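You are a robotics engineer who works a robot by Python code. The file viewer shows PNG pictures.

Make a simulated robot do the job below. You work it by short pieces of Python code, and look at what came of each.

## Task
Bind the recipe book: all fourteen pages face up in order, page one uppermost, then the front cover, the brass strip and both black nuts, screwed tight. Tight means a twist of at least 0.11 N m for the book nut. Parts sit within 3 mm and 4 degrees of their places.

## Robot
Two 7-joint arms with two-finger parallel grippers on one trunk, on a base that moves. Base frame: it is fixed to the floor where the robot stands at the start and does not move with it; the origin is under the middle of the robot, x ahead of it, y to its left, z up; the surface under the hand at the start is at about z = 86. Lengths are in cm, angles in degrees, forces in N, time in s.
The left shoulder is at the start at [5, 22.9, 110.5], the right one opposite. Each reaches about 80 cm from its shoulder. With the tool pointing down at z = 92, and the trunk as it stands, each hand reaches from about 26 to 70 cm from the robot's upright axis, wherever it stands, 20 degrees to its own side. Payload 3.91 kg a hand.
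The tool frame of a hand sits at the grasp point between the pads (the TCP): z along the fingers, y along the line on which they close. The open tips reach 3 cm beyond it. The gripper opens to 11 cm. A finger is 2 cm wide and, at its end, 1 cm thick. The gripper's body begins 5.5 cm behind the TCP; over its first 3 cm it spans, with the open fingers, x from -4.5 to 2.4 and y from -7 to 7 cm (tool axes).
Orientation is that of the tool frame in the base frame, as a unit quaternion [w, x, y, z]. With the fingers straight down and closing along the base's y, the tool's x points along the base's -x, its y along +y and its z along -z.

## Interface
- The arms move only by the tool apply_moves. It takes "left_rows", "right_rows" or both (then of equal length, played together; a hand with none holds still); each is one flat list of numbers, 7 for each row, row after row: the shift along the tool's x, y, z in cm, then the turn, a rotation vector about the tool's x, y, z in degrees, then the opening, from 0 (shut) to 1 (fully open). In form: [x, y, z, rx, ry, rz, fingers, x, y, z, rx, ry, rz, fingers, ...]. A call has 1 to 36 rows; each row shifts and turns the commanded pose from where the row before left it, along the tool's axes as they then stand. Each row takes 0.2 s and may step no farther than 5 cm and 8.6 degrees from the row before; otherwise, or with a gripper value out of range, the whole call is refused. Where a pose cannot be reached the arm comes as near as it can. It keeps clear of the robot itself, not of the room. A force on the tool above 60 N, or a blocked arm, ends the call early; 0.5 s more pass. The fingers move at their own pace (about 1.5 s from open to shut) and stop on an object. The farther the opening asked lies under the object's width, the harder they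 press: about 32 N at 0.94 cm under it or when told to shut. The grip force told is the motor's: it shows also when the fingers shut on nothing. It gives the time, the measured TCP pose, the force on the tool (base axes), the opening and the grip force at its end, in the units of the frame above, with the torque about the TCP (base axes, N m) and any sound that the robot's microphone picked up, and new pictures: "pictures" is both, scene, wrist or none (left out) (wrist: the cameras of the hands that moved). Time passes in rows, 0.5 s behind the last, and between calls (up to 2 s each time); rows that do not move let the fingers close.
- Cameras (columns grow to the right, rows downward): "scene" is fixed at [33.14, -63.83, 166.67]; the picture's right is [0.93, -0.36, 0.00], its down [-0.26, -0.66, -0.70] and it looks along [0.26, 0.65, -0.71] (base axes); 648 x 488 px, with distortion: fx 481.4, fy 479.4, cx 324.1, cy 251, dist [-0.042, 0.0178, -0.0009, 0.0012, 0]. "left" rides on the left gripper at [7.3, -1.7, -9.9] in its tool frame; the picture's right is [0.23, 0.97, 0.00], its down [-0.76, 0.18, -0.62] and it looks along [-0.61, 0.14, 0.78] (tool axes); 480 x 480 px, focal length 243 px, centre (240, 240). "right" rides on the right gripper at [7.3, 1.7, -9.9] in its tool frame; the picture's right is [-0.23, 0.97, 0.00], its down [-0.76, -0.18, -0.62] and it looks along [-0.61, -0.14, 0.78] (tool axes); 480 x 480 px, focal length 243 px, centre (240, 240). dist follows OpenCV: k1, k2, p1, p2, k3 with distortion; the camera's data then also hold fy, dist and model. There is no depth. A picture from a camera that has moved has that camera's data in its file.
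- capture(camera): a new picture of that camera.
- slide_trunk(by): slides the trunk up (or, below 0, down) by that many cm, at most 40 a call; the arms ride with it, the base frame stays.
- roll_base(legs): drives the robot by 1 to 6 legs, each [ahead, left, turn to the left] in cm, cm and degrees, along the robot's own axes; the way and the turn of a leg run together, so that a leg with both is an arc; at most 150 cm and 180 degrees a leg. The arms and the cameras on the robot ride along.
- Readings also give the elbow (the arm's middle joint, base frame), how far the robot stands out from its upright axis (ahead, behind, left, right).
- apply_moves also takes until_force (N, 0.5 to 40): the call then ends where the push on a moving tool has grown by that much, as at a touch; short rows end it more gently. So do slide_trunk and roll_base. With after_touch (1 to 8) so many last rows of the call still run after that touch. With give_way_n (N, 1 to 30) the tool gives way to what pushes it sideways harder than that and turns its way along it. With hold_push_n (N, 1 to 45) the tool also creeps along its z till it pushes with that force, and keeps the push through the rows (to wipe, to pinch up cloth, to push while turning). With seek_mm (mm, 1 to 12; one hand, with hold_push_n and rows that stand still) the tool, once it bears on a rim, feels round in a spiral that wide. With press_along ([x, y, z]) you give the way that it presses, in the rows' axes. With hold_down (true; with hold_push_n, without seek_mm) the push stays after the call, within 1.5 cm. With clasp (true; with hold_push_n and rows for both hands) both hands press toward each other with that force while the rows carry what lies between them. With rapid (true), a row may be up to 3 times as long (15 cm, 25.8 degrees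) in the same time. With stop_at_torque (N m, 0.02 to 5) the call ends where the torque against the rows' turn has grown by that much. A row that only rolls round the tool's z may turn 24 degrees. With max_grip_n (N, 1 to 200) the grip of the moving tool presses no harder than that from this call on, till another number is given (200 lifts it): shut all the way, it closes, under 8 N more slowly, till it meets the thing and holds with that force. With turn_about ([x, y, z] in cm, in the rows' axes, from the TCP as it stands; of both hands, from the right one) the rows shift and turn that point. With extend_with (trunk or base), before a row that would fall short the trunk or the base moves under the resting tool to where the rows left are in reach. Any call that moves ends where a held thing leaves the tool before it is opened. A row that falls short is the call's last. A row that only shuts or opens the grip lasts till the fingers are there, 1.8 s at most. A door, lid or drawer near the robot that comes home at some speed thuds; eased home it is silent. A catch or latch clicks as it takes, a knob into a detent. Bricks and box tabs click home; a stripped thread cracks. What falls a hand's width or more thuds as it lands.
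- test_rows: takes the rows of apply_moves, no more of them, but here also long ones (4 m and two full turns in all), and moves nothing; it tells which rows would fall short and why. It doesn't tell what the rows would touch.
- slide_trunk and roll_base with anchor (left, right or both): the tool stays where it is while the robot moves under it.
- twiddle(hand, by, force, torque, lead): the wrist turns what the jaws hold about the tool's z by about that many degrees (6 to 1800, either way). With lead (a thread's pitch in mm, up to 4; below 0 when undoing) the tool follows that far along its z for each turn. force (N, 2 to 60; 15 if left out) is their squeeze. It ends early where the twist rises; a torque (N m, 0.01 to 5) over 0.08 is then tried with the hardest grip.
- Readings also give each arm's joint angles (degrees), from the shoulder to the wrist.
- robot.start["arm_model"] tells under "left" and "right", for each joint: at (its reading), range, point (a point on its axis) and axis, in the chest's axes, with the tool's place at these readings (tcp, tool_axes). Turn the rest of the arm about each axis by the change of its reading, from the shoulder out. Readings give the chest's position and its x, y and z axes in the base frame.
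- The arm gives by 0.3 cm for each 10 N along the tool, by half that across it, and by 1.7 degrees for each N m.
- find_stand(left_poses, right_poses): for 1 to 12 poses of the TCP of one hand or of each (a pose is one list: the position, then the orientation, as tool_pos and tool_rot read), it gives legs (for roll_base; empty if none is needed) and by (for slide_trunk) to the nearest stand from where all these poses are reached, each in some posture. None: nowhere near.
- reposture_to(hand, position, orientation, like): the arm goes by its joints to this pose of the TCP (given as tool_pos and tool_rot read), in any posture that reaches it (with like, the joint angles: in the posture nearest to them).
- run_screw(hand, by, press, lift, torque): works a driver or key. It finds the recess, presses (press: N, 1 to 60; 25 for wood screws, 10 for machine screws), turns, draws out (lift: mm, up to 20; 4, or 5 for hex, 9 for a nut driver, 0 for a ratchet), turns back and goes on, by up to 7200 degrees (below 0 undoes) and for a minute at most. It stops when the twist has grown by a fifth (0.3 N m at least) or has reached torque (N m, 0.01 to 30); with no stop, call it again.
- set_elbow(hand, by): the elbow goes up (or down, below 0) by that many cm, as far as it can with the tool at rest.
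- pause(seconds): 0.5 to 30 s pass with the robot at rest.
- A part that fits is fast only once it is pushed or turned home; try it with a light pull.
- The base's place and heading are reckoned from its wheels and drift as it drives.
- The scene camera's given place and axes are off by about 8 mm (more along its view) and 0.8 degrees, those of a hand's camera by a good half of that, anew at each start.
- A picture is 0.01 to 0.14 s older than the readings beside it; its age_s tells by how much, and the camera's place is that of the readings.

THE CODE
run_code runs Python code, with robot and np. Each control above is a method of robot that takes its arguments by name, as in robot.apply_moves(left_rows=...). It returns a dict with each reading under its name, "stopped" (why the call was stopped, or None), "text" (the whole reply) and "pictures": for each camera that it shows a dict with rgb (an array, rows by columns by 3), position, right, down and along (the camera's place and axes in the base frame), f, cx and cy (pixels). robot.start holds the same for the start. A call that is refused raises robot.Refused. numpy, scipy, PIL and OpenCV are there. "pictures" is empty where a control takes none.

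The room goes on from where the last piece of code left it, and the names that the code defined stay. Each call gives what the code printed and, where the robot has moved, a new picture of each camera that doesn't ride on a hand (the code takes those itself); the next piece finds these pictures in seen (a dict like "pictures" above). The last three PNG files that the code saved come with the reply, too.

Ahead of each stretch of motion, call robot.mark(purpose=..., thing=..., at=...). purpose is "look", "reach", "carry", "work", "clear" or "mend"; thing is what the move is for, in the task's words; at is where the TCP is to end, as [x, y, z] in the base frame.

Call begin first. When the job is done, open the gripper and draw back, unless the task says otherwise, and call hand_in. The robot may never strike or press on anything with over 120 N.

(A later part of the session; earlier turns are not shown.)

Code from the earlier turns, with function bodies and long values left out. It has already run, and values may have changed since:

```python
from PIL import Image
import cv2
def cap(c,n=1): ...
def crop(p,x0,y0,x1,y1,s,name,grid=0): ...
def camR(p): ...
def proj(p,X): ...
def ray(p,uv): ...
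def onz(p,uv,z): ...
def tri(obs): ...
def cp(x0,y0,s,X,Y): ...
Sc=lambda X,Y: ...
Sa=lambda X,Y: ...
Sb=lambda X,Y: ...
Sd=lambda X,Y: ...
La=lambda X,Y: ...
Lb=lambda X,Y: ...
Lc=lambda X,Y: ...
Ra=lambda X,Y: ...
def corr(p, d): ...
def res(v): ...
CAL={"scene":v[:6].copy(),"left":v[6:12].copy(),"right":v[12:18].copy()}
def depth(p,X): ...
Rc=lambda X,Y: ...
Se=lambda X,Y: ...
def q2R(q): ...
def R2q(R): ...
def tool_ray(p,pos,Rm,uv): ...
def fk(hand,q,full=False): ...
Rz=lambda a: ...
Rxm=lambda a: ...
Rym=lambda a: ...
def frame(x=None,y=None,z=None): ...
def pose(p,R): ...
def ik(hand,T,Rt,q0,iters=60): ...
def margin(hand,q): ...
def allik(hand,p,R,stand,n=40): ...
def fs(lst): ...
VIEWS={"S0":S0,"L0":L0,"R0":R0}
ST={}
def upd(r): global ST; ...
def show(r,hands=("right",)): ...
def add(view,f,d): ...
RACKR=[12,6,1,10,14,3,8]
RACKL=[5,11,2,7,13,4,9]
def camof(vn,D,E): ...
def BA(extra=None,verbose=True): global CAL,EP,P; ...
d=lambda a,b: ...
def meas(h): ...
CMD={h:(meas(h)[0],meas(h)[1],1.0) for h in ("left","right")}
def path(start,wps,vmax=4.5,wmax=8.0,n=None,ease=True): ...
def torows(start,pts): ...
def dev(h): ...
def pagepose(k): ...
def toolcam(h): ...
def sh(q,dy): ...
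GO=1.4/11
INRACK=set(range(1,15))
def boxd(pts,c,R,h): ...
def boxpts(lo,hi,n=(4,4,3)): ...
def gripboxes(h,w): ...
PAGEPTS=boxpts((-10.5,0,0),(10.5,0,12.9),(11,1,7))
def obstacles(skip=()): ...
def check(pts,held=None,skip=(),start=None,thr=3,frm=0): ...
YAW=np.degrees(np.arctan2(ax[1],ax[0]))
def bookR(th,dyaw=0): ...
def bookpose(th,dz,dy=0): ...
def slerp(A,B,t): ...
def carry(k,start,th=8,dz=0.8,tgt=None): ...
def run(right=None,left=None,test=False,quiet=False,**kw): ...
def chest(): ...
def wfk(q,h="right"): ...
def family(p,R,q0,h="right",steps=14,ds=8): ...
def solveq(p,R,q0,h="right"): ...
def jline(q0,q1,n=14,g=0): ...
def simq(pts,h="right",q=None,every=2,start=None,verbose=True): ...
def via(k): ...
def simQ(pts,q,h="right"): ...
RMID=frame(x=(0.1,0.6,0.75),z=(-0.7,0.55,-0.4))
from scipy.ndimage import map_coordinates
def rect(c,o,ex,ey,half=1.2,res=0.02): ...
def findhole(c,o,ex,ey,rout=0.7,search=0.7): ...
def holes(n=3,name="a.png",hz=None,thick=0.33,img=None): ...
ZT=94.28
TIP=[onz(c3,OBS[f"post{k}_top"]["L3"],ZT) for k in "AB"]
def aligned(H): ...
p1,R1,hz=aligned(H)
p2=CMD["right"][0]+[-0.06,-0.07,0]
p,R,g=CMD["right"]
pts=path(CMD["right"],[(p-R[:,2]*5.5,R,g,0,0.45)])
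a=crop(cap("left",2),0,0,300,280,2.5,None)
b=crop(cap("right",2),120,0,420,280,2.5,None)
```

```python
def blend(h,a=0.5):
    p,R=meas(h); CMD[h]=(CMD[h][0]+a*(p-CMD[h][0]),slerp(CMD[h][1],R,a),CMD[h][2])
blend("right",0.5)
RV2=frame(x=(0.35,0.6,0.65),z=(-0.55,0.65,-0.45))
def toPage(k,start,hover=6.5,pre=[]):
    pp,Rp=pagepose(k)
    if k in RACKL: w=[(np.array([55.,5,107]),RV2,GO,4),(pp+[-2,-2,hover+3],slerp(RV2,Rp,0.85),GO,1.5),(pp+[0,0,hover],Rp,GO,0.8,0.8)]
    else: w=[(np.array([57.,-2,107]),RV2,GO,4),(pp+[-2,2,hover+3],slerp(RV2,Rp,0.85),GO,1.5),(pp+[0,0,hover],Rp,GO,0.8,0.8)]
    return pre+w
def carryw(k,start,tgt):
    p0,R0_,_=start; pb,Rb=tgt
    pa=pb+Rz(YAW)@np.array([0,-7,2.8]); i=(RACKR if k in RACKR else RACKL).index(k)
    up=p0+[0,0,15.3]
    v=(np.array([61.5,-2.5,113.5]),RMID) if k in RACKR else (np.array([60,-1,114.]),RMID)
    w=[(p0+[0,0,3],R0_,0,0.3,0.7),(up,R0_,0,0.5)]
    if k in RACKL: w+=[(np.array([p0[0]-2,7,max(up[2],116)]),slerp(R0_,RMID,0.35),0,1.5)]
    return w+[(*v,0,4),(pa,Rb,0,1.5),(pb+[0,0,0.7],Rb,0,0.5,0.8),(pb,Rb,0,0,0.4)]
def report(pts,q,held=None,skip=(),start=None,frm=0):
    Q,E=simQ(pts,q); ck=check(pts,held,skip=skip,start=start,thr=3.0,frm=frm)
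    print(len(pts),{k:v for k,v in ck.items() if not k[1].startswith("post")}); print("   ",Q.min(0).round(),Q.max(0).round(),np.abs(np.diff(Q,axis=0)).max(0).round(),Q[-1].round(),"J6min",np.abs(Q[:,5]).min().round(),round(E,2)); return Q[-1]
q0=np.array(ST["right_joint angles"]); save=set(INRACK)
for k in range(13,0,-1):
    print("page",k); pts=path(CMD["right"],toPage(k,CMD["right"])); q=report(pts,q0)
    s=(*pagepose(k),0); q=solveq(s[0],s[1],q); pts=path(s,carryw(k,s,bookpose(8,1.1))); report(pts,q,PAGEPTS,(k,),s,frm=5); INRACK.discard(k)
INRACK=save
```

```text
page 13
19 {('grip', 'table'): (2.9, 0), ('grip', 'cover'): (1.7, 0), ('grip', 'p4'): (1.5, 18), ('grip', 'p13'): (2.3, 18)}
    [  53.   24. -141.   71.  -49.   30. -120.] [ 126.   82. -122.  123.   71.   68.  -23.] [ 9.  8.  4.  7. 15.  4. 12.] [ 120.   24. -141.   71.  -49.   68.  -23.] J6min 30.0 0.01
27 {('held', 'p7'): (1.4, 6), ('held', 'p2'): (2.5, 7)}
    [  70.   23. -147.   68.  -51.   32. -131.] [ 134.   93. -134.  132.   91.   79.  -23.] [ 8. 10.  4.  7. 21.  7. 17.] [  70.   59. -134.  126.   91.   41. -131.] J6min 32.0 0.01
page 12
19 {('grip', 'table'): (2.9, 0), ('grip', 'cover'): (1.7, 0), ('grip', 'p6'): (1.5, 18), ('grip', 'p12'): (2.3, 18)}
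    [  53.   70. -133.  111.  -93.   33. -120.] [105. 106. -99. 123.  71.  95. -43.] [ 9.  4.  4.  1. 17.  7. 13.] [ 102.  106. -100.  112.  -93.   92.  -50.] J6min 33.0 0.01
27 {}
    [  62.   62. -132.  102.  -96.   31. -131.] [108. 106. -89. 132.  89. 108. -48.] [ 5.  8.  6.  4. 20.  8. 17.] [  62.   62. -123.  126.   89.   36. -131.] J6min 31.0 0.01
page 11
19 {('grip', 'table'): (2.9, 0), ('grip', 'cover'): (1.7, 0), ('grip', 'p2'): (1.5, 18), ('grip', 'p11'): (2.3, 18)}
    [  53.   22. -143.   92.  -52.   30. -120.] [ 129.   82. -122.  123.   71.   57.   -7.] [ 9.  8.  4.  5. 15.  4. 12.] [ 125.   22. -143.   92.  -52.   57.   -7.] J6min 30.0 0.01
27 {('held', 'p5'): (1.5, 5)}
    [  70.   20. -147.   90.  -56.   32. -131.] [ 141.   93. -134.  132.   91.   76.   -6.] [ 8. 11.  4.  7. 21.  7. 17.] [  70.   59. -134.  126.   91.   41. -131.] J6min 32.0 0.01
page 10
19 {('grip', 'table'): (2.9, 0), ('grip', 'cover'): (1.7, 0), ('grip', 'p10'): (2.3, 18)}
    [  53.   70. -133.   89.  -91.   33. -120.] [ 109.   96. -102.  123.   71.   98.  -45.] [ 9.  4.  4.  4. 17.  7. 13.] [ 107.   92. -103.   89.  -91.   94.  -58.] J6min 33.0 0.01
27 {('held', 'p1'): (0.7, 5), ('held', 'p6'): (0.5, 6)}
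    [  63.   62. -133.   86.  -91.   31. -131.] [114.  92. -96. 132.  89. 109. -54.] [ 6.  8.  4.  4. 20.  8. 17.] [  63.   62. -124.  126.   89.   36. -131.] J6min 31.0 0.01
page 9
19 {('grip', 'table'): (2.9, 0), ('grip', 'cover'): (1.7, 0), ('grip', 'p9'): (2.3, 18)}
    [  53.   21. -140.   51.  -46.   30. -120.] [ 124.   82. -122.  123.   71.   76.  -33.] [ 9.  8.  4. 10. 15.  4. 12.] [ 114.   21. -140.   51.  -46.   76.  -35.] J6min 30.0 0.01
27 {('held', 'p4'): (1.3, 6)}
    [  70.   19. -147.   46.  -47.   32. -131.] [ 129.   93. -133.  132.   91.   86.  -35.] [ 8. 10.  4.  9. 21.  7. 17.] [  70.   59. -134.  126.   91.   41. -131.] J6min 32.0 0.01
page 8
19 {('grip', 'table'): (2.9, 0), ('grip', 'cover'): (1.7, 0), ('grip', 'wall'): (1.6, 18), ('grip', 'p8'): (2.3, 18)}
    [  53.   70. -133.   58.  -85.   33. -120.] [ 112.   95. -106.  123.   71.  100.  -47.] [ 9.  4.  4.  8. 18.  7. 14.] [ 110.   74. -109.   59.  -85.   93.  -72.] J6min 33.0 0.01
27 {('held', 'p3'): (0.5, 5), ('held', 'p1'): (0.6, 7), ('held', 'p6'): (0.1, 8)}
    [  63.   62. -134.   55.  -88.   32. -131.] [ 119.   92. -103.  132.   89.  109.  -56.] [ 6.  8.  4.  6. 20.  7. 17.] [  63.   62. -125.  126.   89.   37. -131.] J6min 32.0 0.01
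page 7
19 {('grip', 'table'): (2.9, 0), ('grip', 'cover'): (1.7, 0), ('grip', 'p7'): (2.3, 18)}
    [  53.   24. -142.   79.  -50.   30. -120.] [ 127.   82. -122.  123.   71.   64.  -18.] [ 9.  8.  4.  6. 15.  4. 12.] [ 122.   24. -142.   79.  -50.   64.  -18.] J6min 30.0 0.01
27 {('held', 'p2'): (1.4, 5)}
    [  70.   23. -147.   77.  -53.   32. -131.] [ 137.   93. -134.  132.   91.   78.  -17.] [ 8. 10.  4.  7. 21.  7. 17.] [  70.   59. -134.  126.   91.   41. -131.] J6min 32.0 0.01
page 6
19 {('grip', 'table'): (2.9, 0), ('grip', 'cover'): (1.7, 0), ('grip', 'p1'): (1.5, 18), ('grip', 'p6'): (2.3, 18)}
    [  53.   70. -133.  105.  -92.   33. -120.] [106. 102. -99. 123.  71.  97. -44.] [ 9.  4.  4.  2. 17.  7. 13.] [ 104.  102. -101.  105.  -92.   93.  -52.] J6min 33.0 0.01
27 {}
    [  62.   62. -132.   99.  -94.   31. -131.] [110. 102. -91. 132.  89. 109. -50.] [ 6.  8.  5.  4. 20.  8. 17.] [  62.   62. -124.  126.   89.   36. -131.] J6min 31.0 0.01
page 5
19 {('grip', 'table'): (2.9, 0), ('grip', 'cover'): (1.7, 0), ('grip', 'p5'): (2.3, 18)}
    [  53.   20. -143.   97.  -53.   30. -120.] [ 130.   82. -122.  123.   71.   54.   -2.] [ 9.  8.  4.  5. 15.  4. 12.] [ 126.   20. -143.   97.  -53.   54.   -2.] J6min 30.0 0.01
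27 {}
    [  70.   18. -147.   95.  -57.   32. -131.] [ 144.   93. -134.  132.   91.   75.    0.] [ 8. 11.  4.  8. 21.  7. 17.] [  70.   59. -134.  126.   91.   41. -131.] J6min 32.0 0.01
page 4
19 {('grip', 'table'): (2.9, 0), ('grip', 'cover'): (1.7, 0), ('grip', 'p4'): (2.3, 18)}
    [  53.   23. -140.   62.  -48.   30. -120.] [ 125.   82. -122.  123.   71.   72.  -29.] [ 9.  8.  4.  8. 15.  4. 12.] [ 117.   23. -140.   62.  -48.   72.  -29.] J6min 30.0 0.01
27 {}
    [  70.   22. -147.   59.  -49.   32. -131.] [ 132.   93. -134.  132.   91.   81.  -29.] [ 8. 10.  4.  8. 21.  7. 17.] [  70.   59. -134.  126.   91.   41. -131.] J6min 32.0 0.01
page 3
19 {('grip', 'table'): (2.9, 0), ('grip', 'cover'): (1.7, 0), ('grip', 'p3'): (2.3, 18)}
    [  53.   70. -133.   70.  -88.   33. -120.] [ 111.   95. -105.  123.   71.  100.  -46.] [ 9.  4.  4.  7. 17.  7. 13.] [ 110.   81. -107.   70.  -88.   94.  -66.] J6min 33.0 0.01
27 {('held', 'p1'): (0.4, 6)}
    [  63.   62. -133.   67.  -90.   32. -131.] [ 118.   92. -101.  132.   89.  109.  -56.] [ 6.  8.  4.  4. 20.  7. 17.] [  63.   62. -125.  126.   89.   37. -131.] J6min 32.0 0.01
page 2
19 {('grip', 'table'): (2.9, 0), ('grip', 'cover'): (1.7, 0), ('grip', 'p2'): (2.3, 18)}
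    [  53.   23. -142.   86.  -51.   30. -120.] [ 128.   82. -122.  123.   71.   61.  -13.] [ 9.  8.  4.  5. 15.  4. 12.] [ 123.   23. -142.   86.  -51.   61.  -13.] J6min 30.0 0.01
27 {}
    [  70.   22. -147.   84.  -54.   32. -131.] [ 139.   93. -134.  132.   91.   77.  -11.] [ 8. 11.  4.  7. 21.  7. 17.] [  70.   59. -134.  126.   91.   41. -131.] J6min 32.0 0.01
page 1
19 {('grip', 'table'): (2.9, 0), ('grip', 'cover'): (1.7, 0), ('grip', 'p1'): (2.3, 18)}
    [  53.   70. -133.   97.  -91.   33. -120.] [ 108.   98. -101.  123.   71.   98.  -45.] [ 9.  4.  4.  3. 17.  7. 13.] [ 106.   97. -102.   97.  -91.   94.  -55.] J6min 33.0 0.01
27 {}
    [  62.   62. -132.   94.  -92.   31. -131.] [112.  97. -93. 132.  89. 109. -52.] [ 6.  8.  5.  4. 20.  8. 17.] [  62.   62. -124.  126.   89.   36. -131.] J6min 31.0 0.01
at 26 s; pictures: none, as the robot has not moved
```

```python
def lagged(start,pts,tau=0.18):
    p,R,g=start; out=[]; prev=start
    for (p1,R1,g1) in pts+[pts[-1]]*2:
        for t in (0.25,0.5,0.75,1):
            pc=prev[0]+t*(p1-prev[0]); Rc_=slerp(prev[1],R1,t); a=1-np.exp(-0.05/tau)
            p=p+a*(pc-p); R=slerp(R,Rc_,a)
        out.append((p,R,g1)); prev=(p1,R1,g1)
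    return out
def carryw(k,start,tgt):
    p0,R0_,_=start; pb,Rb=tgt; u=R0_[:,0]; s=1 if k in RACKR else -1
    pa=pb+Rz(YAW)@np.array([0,-7,2.8])
    v=(np.array([61.,-2.5,114.0]),RMID) if k in RACKR else (np.array([59.5,-1.5,114.5]),RMID)
    rack=RACKR if k in RACKR else RACKL
    front=[j for j in rack[:rack.index(k)] if j in INRACK]
    top=max([pagepose(j)[0][2] for j in front],default=None)
    lift=16.5 if top is None and False else (max(10,top+17.2-p0[2]) if top is not None else 11)
    w=[(p0+[0,0,3.5],R0_,0,0.3,0.7),(p0+[0,0,lift-2]+s*u*2.5,R0_,0,1.0),(p0+[-1.0,0,lift+0.5]+s*u*(11 if k in RACKR else 14),slerp(R0_,RMID,0.15),0,1.5)]
    return w+[(*v,0,4),(pa,Rb,0,1.5),(pb+[0,0,0.7],Rb,0,0.5,0.8),(pb,Rb,0,0,0.4)]
def report(pts,q,held=None,skip=(),start=None,frm=0,thr=3.0):
    start=start or CMD["right"]
    Q,E=simQ(pts,q); ck=check(pts,held,skip=skip,start=start,thr=thr,frm=frm); c2=check(lagged(start,pts),held,skip=skip,start=start,thr=thr,frm=frm+1)
    for k,v in c2.items():
        if k not in ck or v[0]<ck[k][0]: ck[k]=v
    print(len(pts),{k:v for k,v in ck.items() if not k[1].startswith("post")}); print("   ",Q.min(0).round(),Q.max(0).round(),np.abs(np.diff(Q,axis=0)).max(0).round(),"J6min",np.abs(Q[:,5]).min().round(),round(E,2)); return Q[-1]
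save=set(INRACK)
for k in range(13,0,-1):
    s=(*pagepose(k),0); q=solveq(s[0],s[1],[100,90,-100,90,-90,90,-55] if k in RACKR else [110,28,-120,70,-65,70,-20]); pts=path(s,carryw(k,s,bookpose(8,1.1))); print("page",k,end=" "); report(pts,q,PAGEPTS,(k,),s,frm=4,thr=2.5); INRACK.discard(k)
INRACK=save
```

```text
page 13 28 {('held', 'p7'): (2.1, 5)}
    [  70.   30. -147.   71.  -67.   32. -131.] [ 128.   94. -119.  132.   91.   87.  -17.] [ 8.  9.  5.  6. 21.  7. 18.] J6min 32.0 0.01
page 12 26 {}
    [  59.   63. -128.  103.  -95.   31. -131.] [102. 106. -94. 132.  88.  96. -38.] [ 5.  8.  5.  4. 20.  7. 17.] J6min 31.0 0.01
page 11 28 {('held', 'p5'): (2.1, 5)}
    [  70.   29. -147.   90.  -72.   32. -131.] [ 133.   94. -123.  132.   91.   81.    1.] [ 8.  9.  5.  6. 21.  7. 18.] J6min 32.0 0.01
page 10 27 {('held', 'p1'): (1.2, 6), ('held', 'p6'): (1.2, 8)}
    [  56.   64. -124.   86.  -90.   30. -131.] [108.  93. -90. 132.  87. 107. -46.] [ 5.  7.  4.  4. 20.  8. 17.] J6min 30.0 0.01
page 9 28 {('held', 'p4'): (2.0, 6)}
    [  69.   26. -145.   52.  -64.   32. -131.] [ 125.   93. -116.  132.   91.   92.  -30.] [ 7.  8.  4.  7. 21.  7. 18.] J6min 32.0 0.01
page 8 27 {('grip', 'wall'): (1.2, 5), ('held', 'p3'): (1.0, 6), ('held', 'p1'): (1.3, 9), ('held', 'p6'): (1.5, 9)}
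    [  54.   63. -120.   52.  -90.   30. -131.] [112.  93. -90. 132.  86. 110. -53.] [ 5.  7.  4.  8. 20.  7. 17.] J6min 30.0 0.01
page 7 28 {('held', 'p2'): (2.1, 5)}
    [  70.   30. -147.   78.  -69.   32. -131.] [ 130.   94. -120.  132.   91.   85.  -11.] [ 8.  9.  5.  6. 21.  7. 18.] J6min 32.0 0.01
page 6 26 {}
    [  58.   63. -127.  101.  -93.   31. -131.] [102. 101. -94. 132.  88.  97. -42.] [ 5.  8.  4.  4. 20.  7. 17.] J6min 31.0 0.01
page 5 27 {}
    [  70.   28. -147.   95.  -74.   32. -131.] [ 130.   94. -126.  132.   91.   76.    7.] [ 8. 10.  5.  7. 21.  7. 18.] J6min 32.0 0.01
page 4 28 {}
    [  70.   28. -146.   62.  -66.   32. -131.] [ 125.   93. -118.  132.   91.   88.  -23.] [ 8.  8.  4.  6. 21.  7. 17.] J6min 32.0 0.01
page 3 27 {('held', 'p1'): (-0.0, 8)}
    [  55.   64. -122.   68.  -90.   30. -131.] [109.  93. -92. 132.  87. 106. -52.] [ 5.  7.  3.  5. 20.  7. 17.] J6min 30.0 0.01
page 2 27 {}
    [  70.   30. -147.   85.  -71.   32. -131.] [ 127.   94. -123.  132.   91.   78.   -5.] [ 8. 10.  5.  6. 21.  7. 18.] J6min 32.0 0.01
page 1 26 {}
    [  58.   63. -126.   97.  -92.   31. -131.] [103.  96. -94. 132.  88.  98. -45.] [ 5.  7.  4.  4. 20.  7. 17.] J6min 31.0 0.01
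at 26 s; pictures: none, as the robot has not moved
```

```python
def edgecheck(k,name=None,img=None):
    """lateral place of page k's top edge, from the right camera"""
    c=corr(img or cap("right",2),CAL["right"]); pp,Rp=pagepose(k); g=c["rgb"].astype(float).mean(2)
    ys=np.arange(-1.3,1.301,0.02); res=[]
    for x in np.arange(1.5,8.1,0.5):
        uv=proj(c,pp+np.outer(np.ones(len(ys)),Rp[:,0]*x)+np.outer(ys,Rp[:,1]))
        if uv[:,1].min()<2: continue
        v=map_coordinates(g,[uv[:,1],uv[:,0]],order=1); th=(v.max()+np.percentile(v,30))/2+0.15*(v.max()-np.percentile(v,30)); m=v>th
        res.append((x,ys[m].mean(),m.sum()*0.02))
    res=np.array(res); ok=(res[:,2]<0.45)&(res[:,2]>0.15)
    print("  edge offset",np.round(np.median(res[ok,1]),2) if ok.any() else None,"n",ok.sum(),"width",np.round(np.median(res[ok,2]),2) if ok.any() else None,res[ok,1].round(2))
    if name:
        im=crop(c,60,0,420,320,2.5,None)
        for X in [pp+Rp[:,0]*x for x in (-10.5,-5,0,5,10.5)]:
            u=proj(c,X)[0]; cv2.circle(im,(int((u[0]-60+.5)*2.5),int((u[1]+.5)*2.5)),3,(0,255,0),-1)
        Image.fromarray(im).save(name)
    return np.median(res[ok,1]) if ok.any() else None
k=13; pp,Rp=pagepose(k)
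pts=path(CMD["right"],toPage(k,CMD["right"]))
robot.mark(purpose="reach",thing="page 13",at=[float(a) for a in pp])
r=run(pts)
VIEWS["R10"]=cap("right",3); e=edgecheck(k,"a.png",VIEWS["R10"])
```

```text
t=30.0 stop=None | right p=[73.33, 18.8, 109.57] w=1.39 gf=0.1 F=[0.2, 1.1, 0.8] T=[0.01, -0.03, 0.01] q=[111.6, 29.7, -124.0, 70.3, -63.7, 76.3, -18.1] el=[61.79, -8.1, 135.03]
   dev [('right', (array([ 0.3 ,  0.16, -0.05]), array([ 0.  ,  0.32, -0.25])))] chest z 125.82
    ['stops so far: 1']
  edge offset 0.19 n 14 width 0.4 [0.19 0.19 0.19 0.18 0.19 0.19 0.19 0.19 0.2  0.2  0.2  0.21 0.21 0.2 ]
at 30 s; pictures: scene, a.png
```

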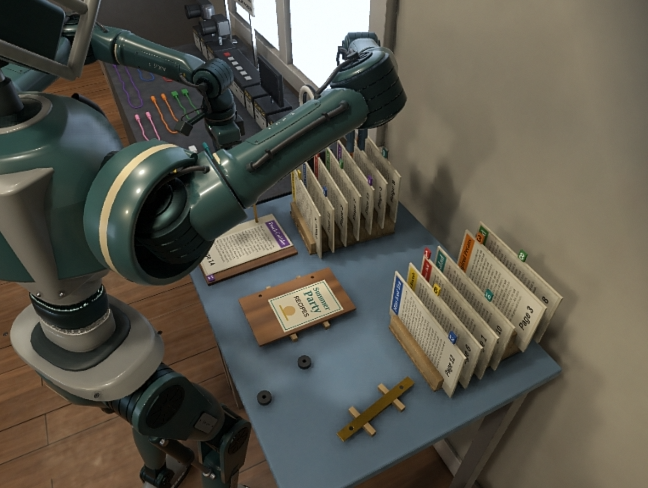

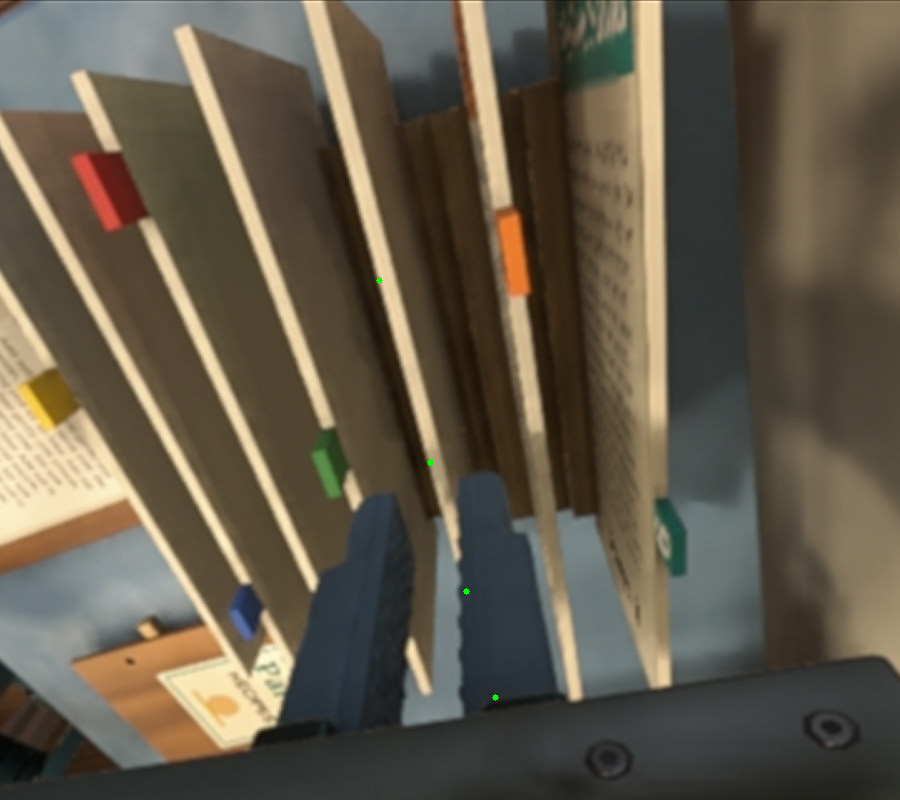

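```python
RACKOFF={"L":0.19,"R":0.0}
def gpose(k):
    pp,Rp=pagepose(k); return pp+Rp[:,1]*RACKOFF["L" if k in RACKL else "R"],Rp
PM=(TIP[0]+TIP[1])/2; ax=TIP[1]-TIP[0]; YAW=np.degrees(np.arctan2(ax[1],ax[0]))
HOLE=np.array([-0.1,0,11.8]); TH=7.0
FF=np.zeros(3)
def fetch(k,go=True):
    blend("right",1.0)
    pp,Rp=gpose(k)
    pts=path(CMD["right"],[(pp,Rp,GO,0,0.6)]); pts+=[pts[-1],(pp,Rp,0.0)]
    pb,Rb=bookpose(TH,0.9); s=pts[-1]
    c=path(s,carryw(k,s,(pb+FF,Rb)))
    print("rows",len(pts),len(c)); report(c,solveq(pp,Rp,ST["right_joint angles"]),PAGEPTS,(k,),s,frm=4,thr=2.2)
    if not go: return
    r=run(pts)
    assert not r["stopped"] and not r["short"] and 0.2<r["right_gripper_width"]<0.5
    robot.mark(purpose="carry",thing=f"page {k}",at=[float(a) for a in pb])
    r=run(c); INRACK.discard(k)
    return r
r=fetch(13)
L=cap("left",3); H,c=holes(img=L,name="b.png"); crop(L,0,0,300,280,2.5,"a.png")
p1,R1,hz=aligned(H)
```

```text
rows 6 28
28 {}
    [  69.   29. -147.   71.  -67.   34. -130.] [ 129.   94. -120.  131.   89.   87.  -17.] [ 8.  9.  5.  6. 20.  7. 16.] J6min 34.0 0.01
t=31.9 stop=None | right p=[73.11, 18.55, 103.14] w=0.34 gf=31.7 F=[0.1, 0.4, 0.3] T=[0.01, 0.05, -0.05] q=[105.3, 29.8, -125.3, 71.4, -67.5, 69.4, -17.0] el=[62.63, -7.45, 132.27]
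   dev [('right', (array([-0.11, -0.09,  0.02]), array([-0.16, -0.16,  0.23])))] chest z 125.82
    ['stops so far: 1']
t=37.8 stop=None | right p=[45.44, 13.09, 96.6] w=0.34 gf=31.5 F=[-0.1, 1.0, 0.1] T=[-0.05, 0.0, 0.01] q=[55.4, 63.8, -117.1, 125.3, 84.2, 34.3, -129.9] el=[58.8, -27.26, 116.31]
   dev [('right', (array([-0.21, -0.23, -0.02]), array([ 0.21, -0.6 ,  0.16])))] chest z 125.5
    ['stops so far: 1']
  hole -1 tool [-5.97 -0.16 11.65] world [38.32 24.   95.31] dia 0.715 err 0.009 36
  hole 1 tool [ 6.02 -0.16 11.64] world [50.26 25.22 95.44] dia 0.734 err 0.013 24
  spacing 11.996
  correction [0.09 0.37] yaw -0.11 hole mid z 95.21
at 38 s; pictures: scene, b.png, a.png
```

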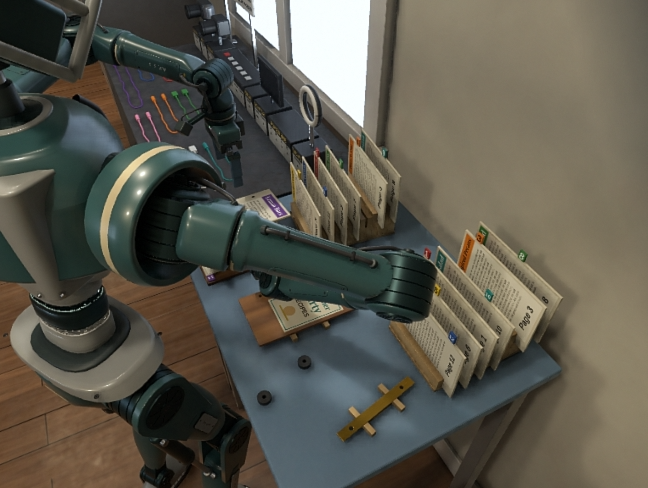

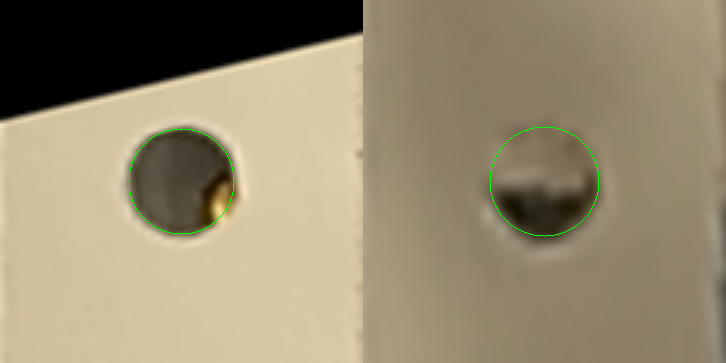

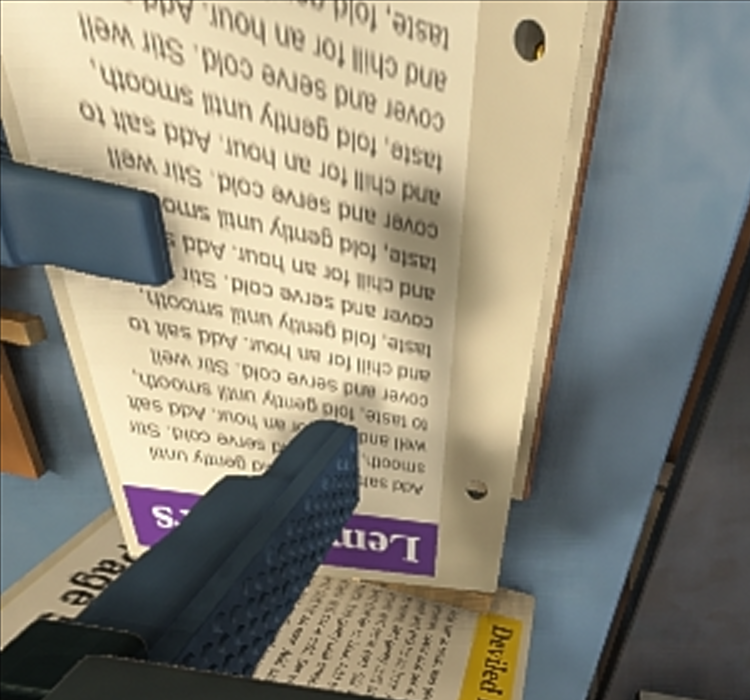

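```python
def aligned(H,th=None,thick=0.33):
    """commanded pose that puts the holes straight over the tips (same height), page level along the spine"""
    p,R,g=CMD["right"]; pm,Rm=meas("right")
    hm=(H[0]+H[1])/2+Rm[:,1]*thick/2; tm=(TIP[0]+TIP[1])/2
    a=H[1]-H[0]; b=TIP[1]-TIP[0]; dy=np.degrees(np.arctan2(b[1],b[0])-np.arctan2(a[1],a[0]))
    roll=np.degrees(np.arcsin(Rm[2,0])); tilt=np.degrees(np.arcsin(-Rm[2,2]))
    B=Rz(YAW+dy)@Rym(roll if abs(roll)>0.3 else 0)@Rxm(0 if th is None else tilt-th)@Rz(-YAW); d=tm-hm; d[2]=0
    print("  correction",d[:2],"yaw",round(dy,2),"roll",round(roll,2),"tilt",round(tilt,2),"hole mid z",round(hm[2],2))
    return hm+B@(p-hm)+d,B@R,hm[2],np.linalg.norm(d)+abs(dy)*0.1
def thread(k,H,zrel,thick=0.33):
    p1,R1,hz,err=aligned(H,thick=thick)
    if err>0.12:
        dz=ZT+0.28+thick/2-hz
        r=run([((CMD["right"][0]+3*p1)/4+[0,0,dz*0.4],slerp(CMD["right"][1],R1,.75),0),(p1+[0,0,dz],R1,0)],quiet=True)
        H,c=holes(name="b.png",thick=thick); p1,R1,hz,err=aligned(H,thick=thick)
        if err>0.25: print("still off"); return None
    n=max(3,int(np.ceil((hz-zrel)/0.5)))
    pts=[(p1+[0,0,-0.08],R1,0)]+[(p1+[0,0,z],R1,0) for z in np.linspace(-0.08,zrel-hz,n+1)[1:]]
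    r=run(pts,until_force=6)
    if r["stopped"]: CMD["right"]=(np.array([p1[0],p1[1],meas("right")[0][2]]),R1,0.0)
    p,R=meas("right"); print("  hole mid now",p+R@HOLE)
    return r
r=thread(13,H,91.7)
crop(cap("left",2),0,0,300,280,2.5,"a.png")
```

```text
correction [0.09 0.37] yaw -0.11 roll 0.62 tilt 6.85 hole mid z 95.21
    ['stops so far: 1']
  hole -1 tool [-6.06 -0.17 11.7 ] world [38.45 24.26 94.78] dia 0.715 err 0.008 36
  hole 1 tool [ 6.03 -0.16 11.66] world [50.48 25.44 94.71] dia 0.703 err 0.015 36
  spacing 12.089
  correction [-0.09  0.13] yaw 0.1 roll -0.36 tilt 7.05 hole mid z 94.58
t=40.4 stop=None | right p=[45.68, 13.56, 93.13] w=0.34 gf=32.3 F=[-0.4, 0.3, -1.6] T=[-0.01, 0.02, 0.0] q=[52.4, 59.5, -117.4, 118.4, 80.4, 37.3, -125.5] el=[58.99, -25.63, 114.23]
   dev [('right', (array([ 0.03, -0.27, -0.12]), array([-0.06,  0.09,  0.11])))] chest z 125.5
    ['stops so far: 1']
  hole mid now [44.38 25.2  91.68]
at 40 s; pictures: scene, b.png, a.png
```

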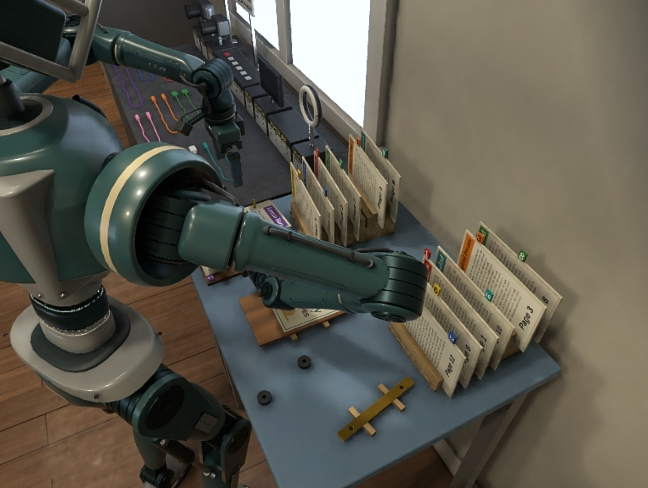

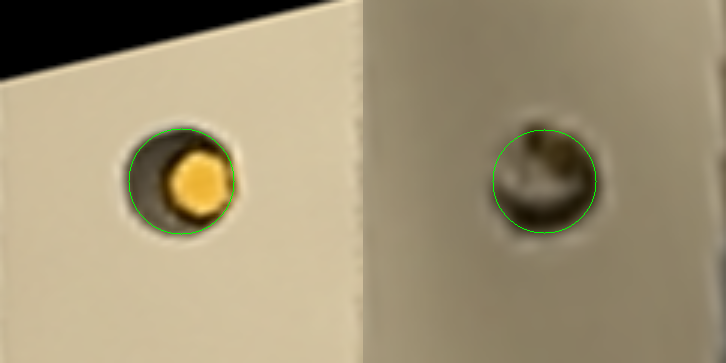

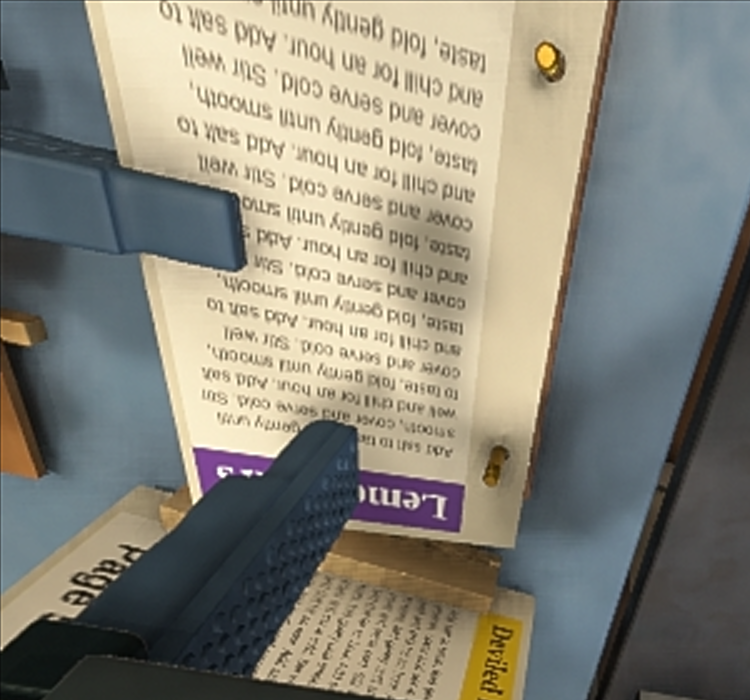

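```python
NPLACED=1; PT=0.33
def release_to(knext,wps=None,margin=0.9):
    global NPLACED
    p,R,_=CMD["right"]; pm,Rm=meas("right"); stack=86.7+PT*NPLACED
    w=float(np.clip(2*(pm[2]+3*Rm[2,2]-1.3-stack-margin),1.0,7.5)); print("  opening",round(w,2))
    s=(p,R,w/11)
    robot.mark(purpose="clear",thing=f"page {14-NPLACED}" if NPLACED<14 else "front cover",at=[float(a) for a in p-R[:,2]*5.8])
    r=run([s],quiet=True)
    pre=[(p-R[:,2]*6.3,R,w/11,0.5,0.5)]
    pts=path(s,toPage(knext,s,pre=pre) if wps is None else pre+wps)
    report(pts,ST["right_joint angles"],thr=1.4)
    if wps is None:
        robot.mark(purpose="reach",thing=f"page {knext}",at=[float(a) for a in gpose(knext)[0]])
    r=run(pts); NPLACED+=1
    return r
def toPage(k,start,hover=6.5,pre=[]):
    pp,Rp=gpose(k)
    if k in RACKL: w=[(np.array([55.,4,107]),RV2,GO,4),(pp+[-2,-2,hover+3],slerp(RV2,Rp,0.85),GO,1.5),(pp+[0,0,hover],Rp,GO,0.8,0.8)]
    else: w=[(np.array([57.,-2,107]),RV2,GO,4),(pp+[-2,2,hover+3],slerp(RV2,Rp,0.85),GO,1.5),(pp+[0,0,hover],Rp,GO,0.8,0.8)]
    return pre+w
def tipsview(L,name=None):
    c=corr(L,CAL["left"]); ims=[]
    im=rect(c,TIP[0],np.array([0,1.,0]),np.array([1.,0,0]),half=0.6).astype(float)
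    m=(im[:,:,0]>200)&(im[:,:,0]-im[:,:,2]>95)&(im[:,:,1]>150); n,lab=cv2.connectedComponents(m.astype(np.uint8))
    j=1+np.argmax([(lab==i).sum() for i in range(1,n)]); yy,xx=np.nonzero(lab==j)
    print("  tip A shift x,y",round((yy.mean()-30)*.02,3),round((xx.mean()-30)*.02,3))
    for T in TIP:
        im=cv2.resize(rect(c,T,np.array([0,1.,0]),np.array([1.,0,0])),None,fx=2.89,fy=2.89); cv2.circle(im,(174,174),32,(0,255,0),1); ims.append(im)
    out=np.hstack([crop(L,0,0,300,280,2.5,None),np.vstack(ims)])
    if name: Image.fromarray(out).save(name)
    return out
r=release_to(12)
e=edgecheck(12,"a.png"); LREF=cap("left",3); tipsview(LREF,"b.png"); tipsview(VIEWS["L3"]);
```

```text
opening 7.06
    ['stops so far: 1']
21 {('grip', 'cover'): (1.0, 1)}
    [  52.   60. -132.  112.  -92.   34. -126.] [104. 106. -98. 122.  80.  96. -43.] [ 9.  5.  4.  1. 18.  7. 13.] J6min 34.0 0.01
t=46.2 stop=None | right p=[69.12, -22.15, 105.83] w=1.43 gf=0.1 F=[-0.1, 0.8, 0.2] T=[0.02, 0.0, -0.02] q=[85.4, 106.4, -87.6, 112.0, -89.5, 87.6, -50.2] el=[46.2, -41.49, 125.94]
   dev [('right', (array([ 0.08, -0.19, -0.18]), array([0.08, 0.08, 0.17])))] chest z 125.46
    ['stops so far: 1']
  edge offset 0.2 n 14 width 0.39 [0.19 0.19 0.19 0.19 0.2  0.2  0.2  0.2  0.2  0.22 0.2  0.21 0.21 0.21]
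  tip A shift x,y 0.04 -0.017
  tip A shift x,y 0.004 -0.002
at 46 s; pictures: scene, a.png, b.png
```

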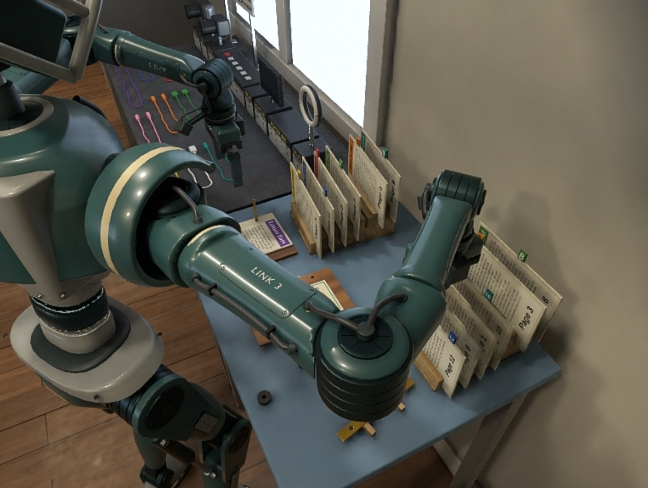

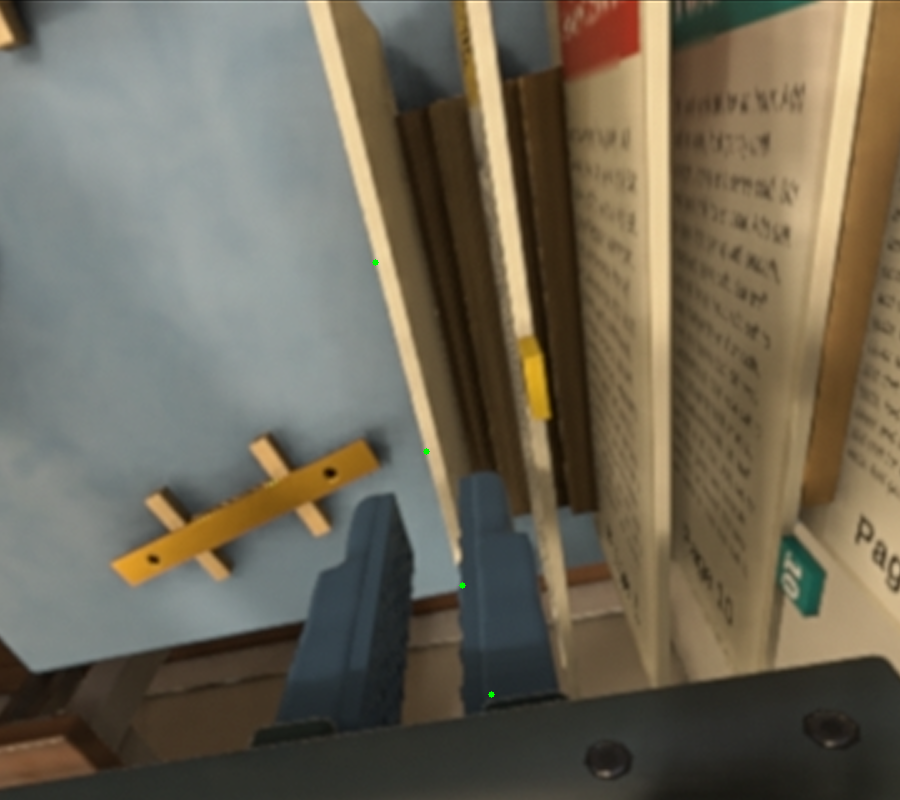

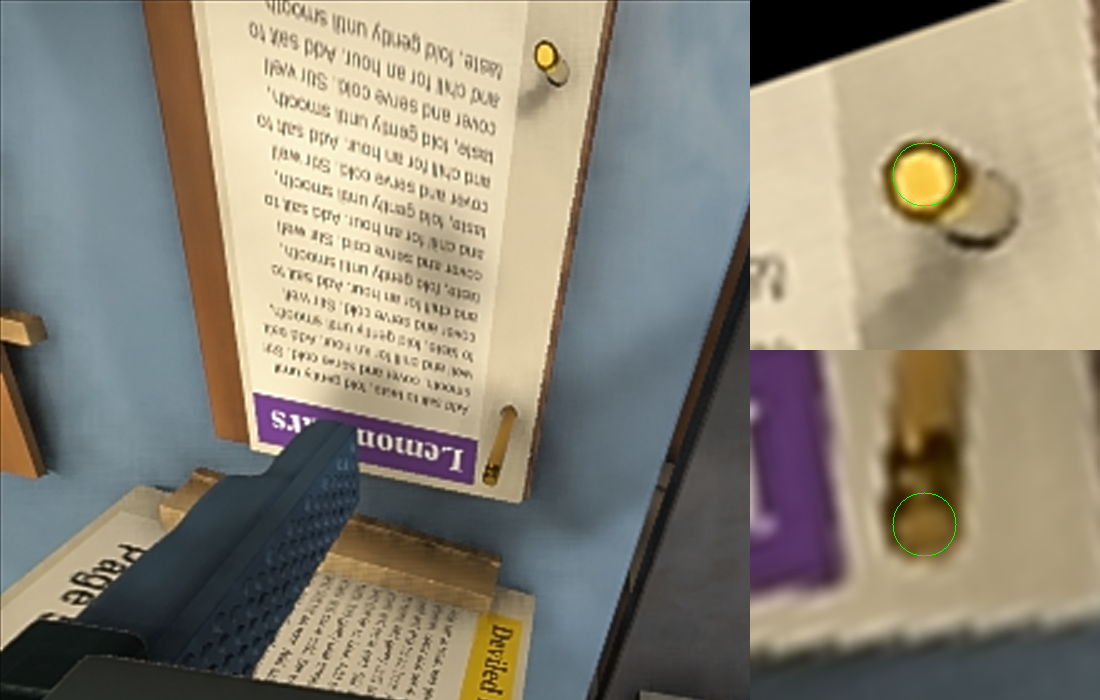

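```python
RACKOFF={"L":0.12,"R":0.12}
HOLES={"L":np.array([0,0,11.67]),"R":np.array([-0.2,0,11.8])}; FFS={"L":np.array([0.1,0.28,0]),"R":np.array([0,0.18,0])}
def tipshift(L):
    c=corr(L,CAL["left"]); im=rect(c,TIP[0],np.array([0,1.,0]),np.array([1.,0,0]),half=0.6).astype(float)
    m=(im[:,:,0]>200)&(im[:,:,0]-im[:,:,2]>95)&(im[:,:,1]>150); n,lab=cv2.connectedComponents(m.astype(np.uint8))
    j=1+np.argmax([(lab==i).sum() for i in range(1,n)]); yy,xx=np.nonzero(lab==j)
    return np.array([(yy.mean()-30)*.02,(xx.mean()-30)*.02,0])
def dopage(k):
    global HOLE,FF,TIP,PM
    side="L" if k in RACKL else "R"
    sft=tipshift(cap("left",2)); print("tip shift",sft); assert np.linalg.norm(sft)<0.12
    TIP=[T+sft for T in TIP]; PM=(TIP[0]+TIP[1])/2
    HOLE=HOLES[side]; FF=FFS[side]
    r=fetch(k); assert not r["stopped"] and not r["short"]
    L=cap("left",3); H,c=holes(img=L,name="b.png")
    assert abs(np.linalg.norm(H[1]-H[0])-12.03)<0.15
    d=PM-(H[0]+H[1])/2; d[2]=0; FFS[side]=FF+0.6*d
    r=thread(k,H,max(91.7,86.7+PT*NPLACED+1.5))
    crop(cap("left",2),0,0,300,280,2.5,"a.png")
    return r
r=dopage(12)
```

```text
tip shift [ 0.04 -0.02  0.  ]
rows 6 26
26 {}
    [  50.   65. -116.  103.  -93.   30. -129.] [ 90. 105. -82. 131.  83.  95. -39.] [ 4.  7.  5.  4. 18.  7. 15.] J6min 30.0 0.01
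t=48.2 stop=None | right p=[69.1, -21.81, 99.53] w=0.32 gf=32.2 F=[-2.4, 0.4, 0.0] T=[0.0, 0.17, -0.03] q=[79.9, 103.9, -96.1, 110.4, -93.4, 74.3, -48.9] el=[47.26, -41.04, 126.82]
   dev [('right', (array([-0.06,  0.14,  0.02]), array([-0.08,  0.08,  0.01])))] chest z 126.06
    ['stops so far: 1']
t=53.9 stop=None | right p=[45.69, 13.62, 96.54] w=0.32 gf=32.4 F=[0.3, 1.6, -0.5] T=[-0.04, 0.02, 0.03] q=[46.6, 64.5, -106.6, 124.1, 81.6, 29.9, -128.3] el=[57.75, -28.24, 115.2]
   dev [('right', (array([-0.1 ,  0.13, -0.08]), array([-0.22, -0.23,  0.05])))] chest z 126.04
    ['stops so far: 1']
  hole -1 tool [-6.05 -0.17 11.67] world [38.51 24.55 95.21] dia 0.715 err 0.006 36
  hole 1 tool [ 6.02 -0.16 11.67] world [50.52 25.76 95.26] dia 0.736 err 0.013 29
  spacing 12.065
  correction [-0.1  -0.19] yaw -0.01 roll 0.2 tilt 7.24 hole mid z 95.07
    ['stops so far: 1']
  hole -1 tool [-6.09 -0.17 11.76] world [38.43 24.33 95.01] dia 0.707 err 0.004 36
  hole 1 tool [ 5.95 -0.17 11.75] world [50.41 25.53 95.05] dia 0.721 err 0.011 29
  spacing 12.039
  correction [-0.    0.04] yaw 0.0 roll 0.2 tilt 7.24 hole mid z 94.87
t=56.5 stop=None | right p=[45.66, 13.28, 93.24] w=0.32 gf=31.8 F=[0.3, 1.2, -0.1] T=[0.04, -0.04, 0.0] q=[45.2, 60.6, -109.7, 117.5, 76.6, 34.5, -124.6] el=[57.94, -27.0, 113.64]
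   dev [('right', (array([-0.02, -0.06,  0.13]), array([ 0.03, -0.29,  0.15])))] chest z 126.06
    ['stops so far: 1']
  hole mid now [44.27 24.91 91.8 ]
at 57 s; pictures: scene, b.png, a.png
```

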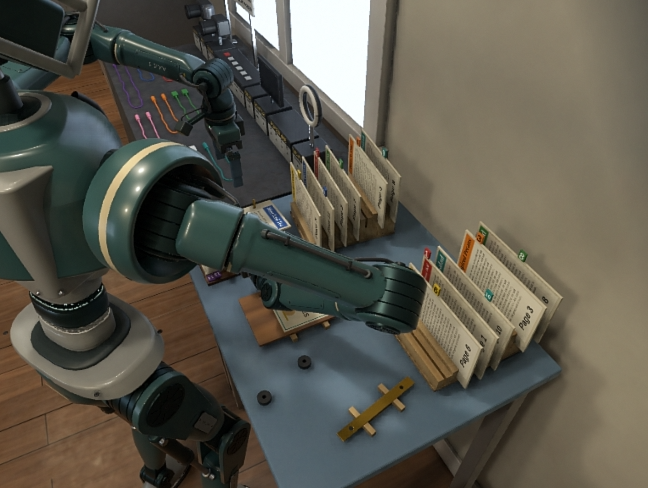

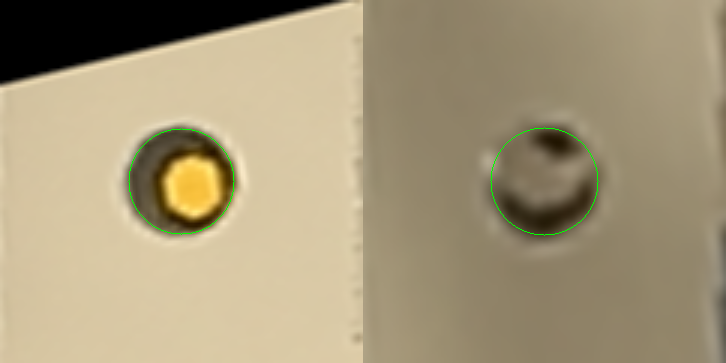

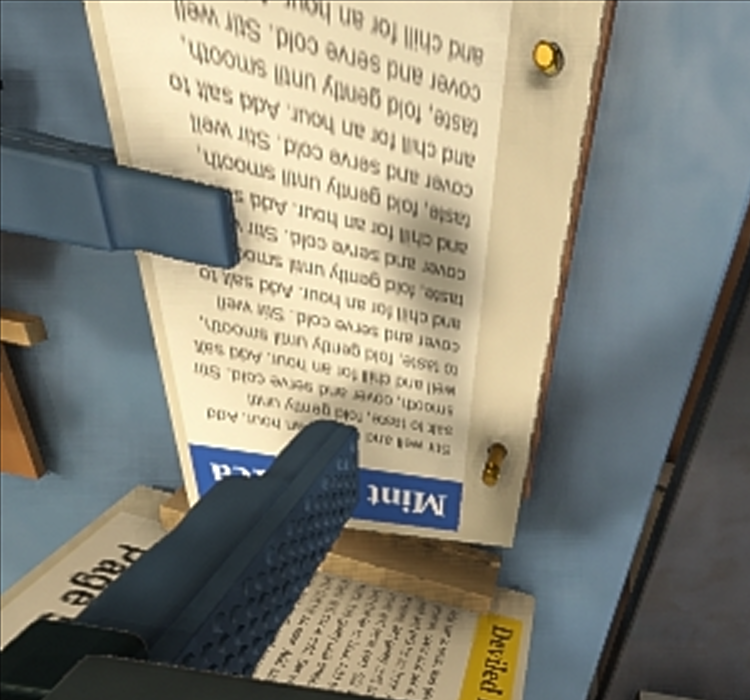

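```python
RACKOFF["R"]=0.0; HOLES["R"]=np.array([-0.1,0,11.75]); FFS["R"]=np.array([0,0.05,0])
def nextpage(k):
    r=release_to(k); assert not r["stopped"] and not r["short"]
    Rr_=cap("right",2); e=edgecheck(k,"c.png",Rr_); tipsview(cap("left",2),"b.png"); return e
e=nextpage(11)
```

```text
opening 6.63
    ['stops so far: 1']
21 {('grip', 'cover'): (0.8, 0)}
    [  45.   32. -124.   92.  -69.   32. -125.] [ 115.   85. -110.  122.   77.   69.    0.] [ 8.  8.  2.  5. 15.  4. 12.] J6min 32.0 0.01
t=62.4 stop=None | right p=[64.05, 18.92, 107.05] w=1.44 gf=0.1 F=[-0.5, 0.8, 0.0] T=[0.03, -0.04, 0.01] q=[110.9, 33.1, -119.6, 92.2, -72.6, 72.3, 1.8] el=[62.07, -9.75, 134.59]
   dev [('right', (array([-0.1 ,  0.02,  0.13]), array([-0.  , -0.16, -0.01])))] chest z 125.88
    ['stops so far: 1']
  edge offset 0.19 n 14 width 0.4 [0.17 0.18 0.18 0.19 0.19 0.19 0.19 0.19 0.19 0.2  0.19 0.2  0.2  0.2 ]
  tip A shift x,y 0.004 -0.037
at 62 s; pictures: scene, c.png, b.png
```

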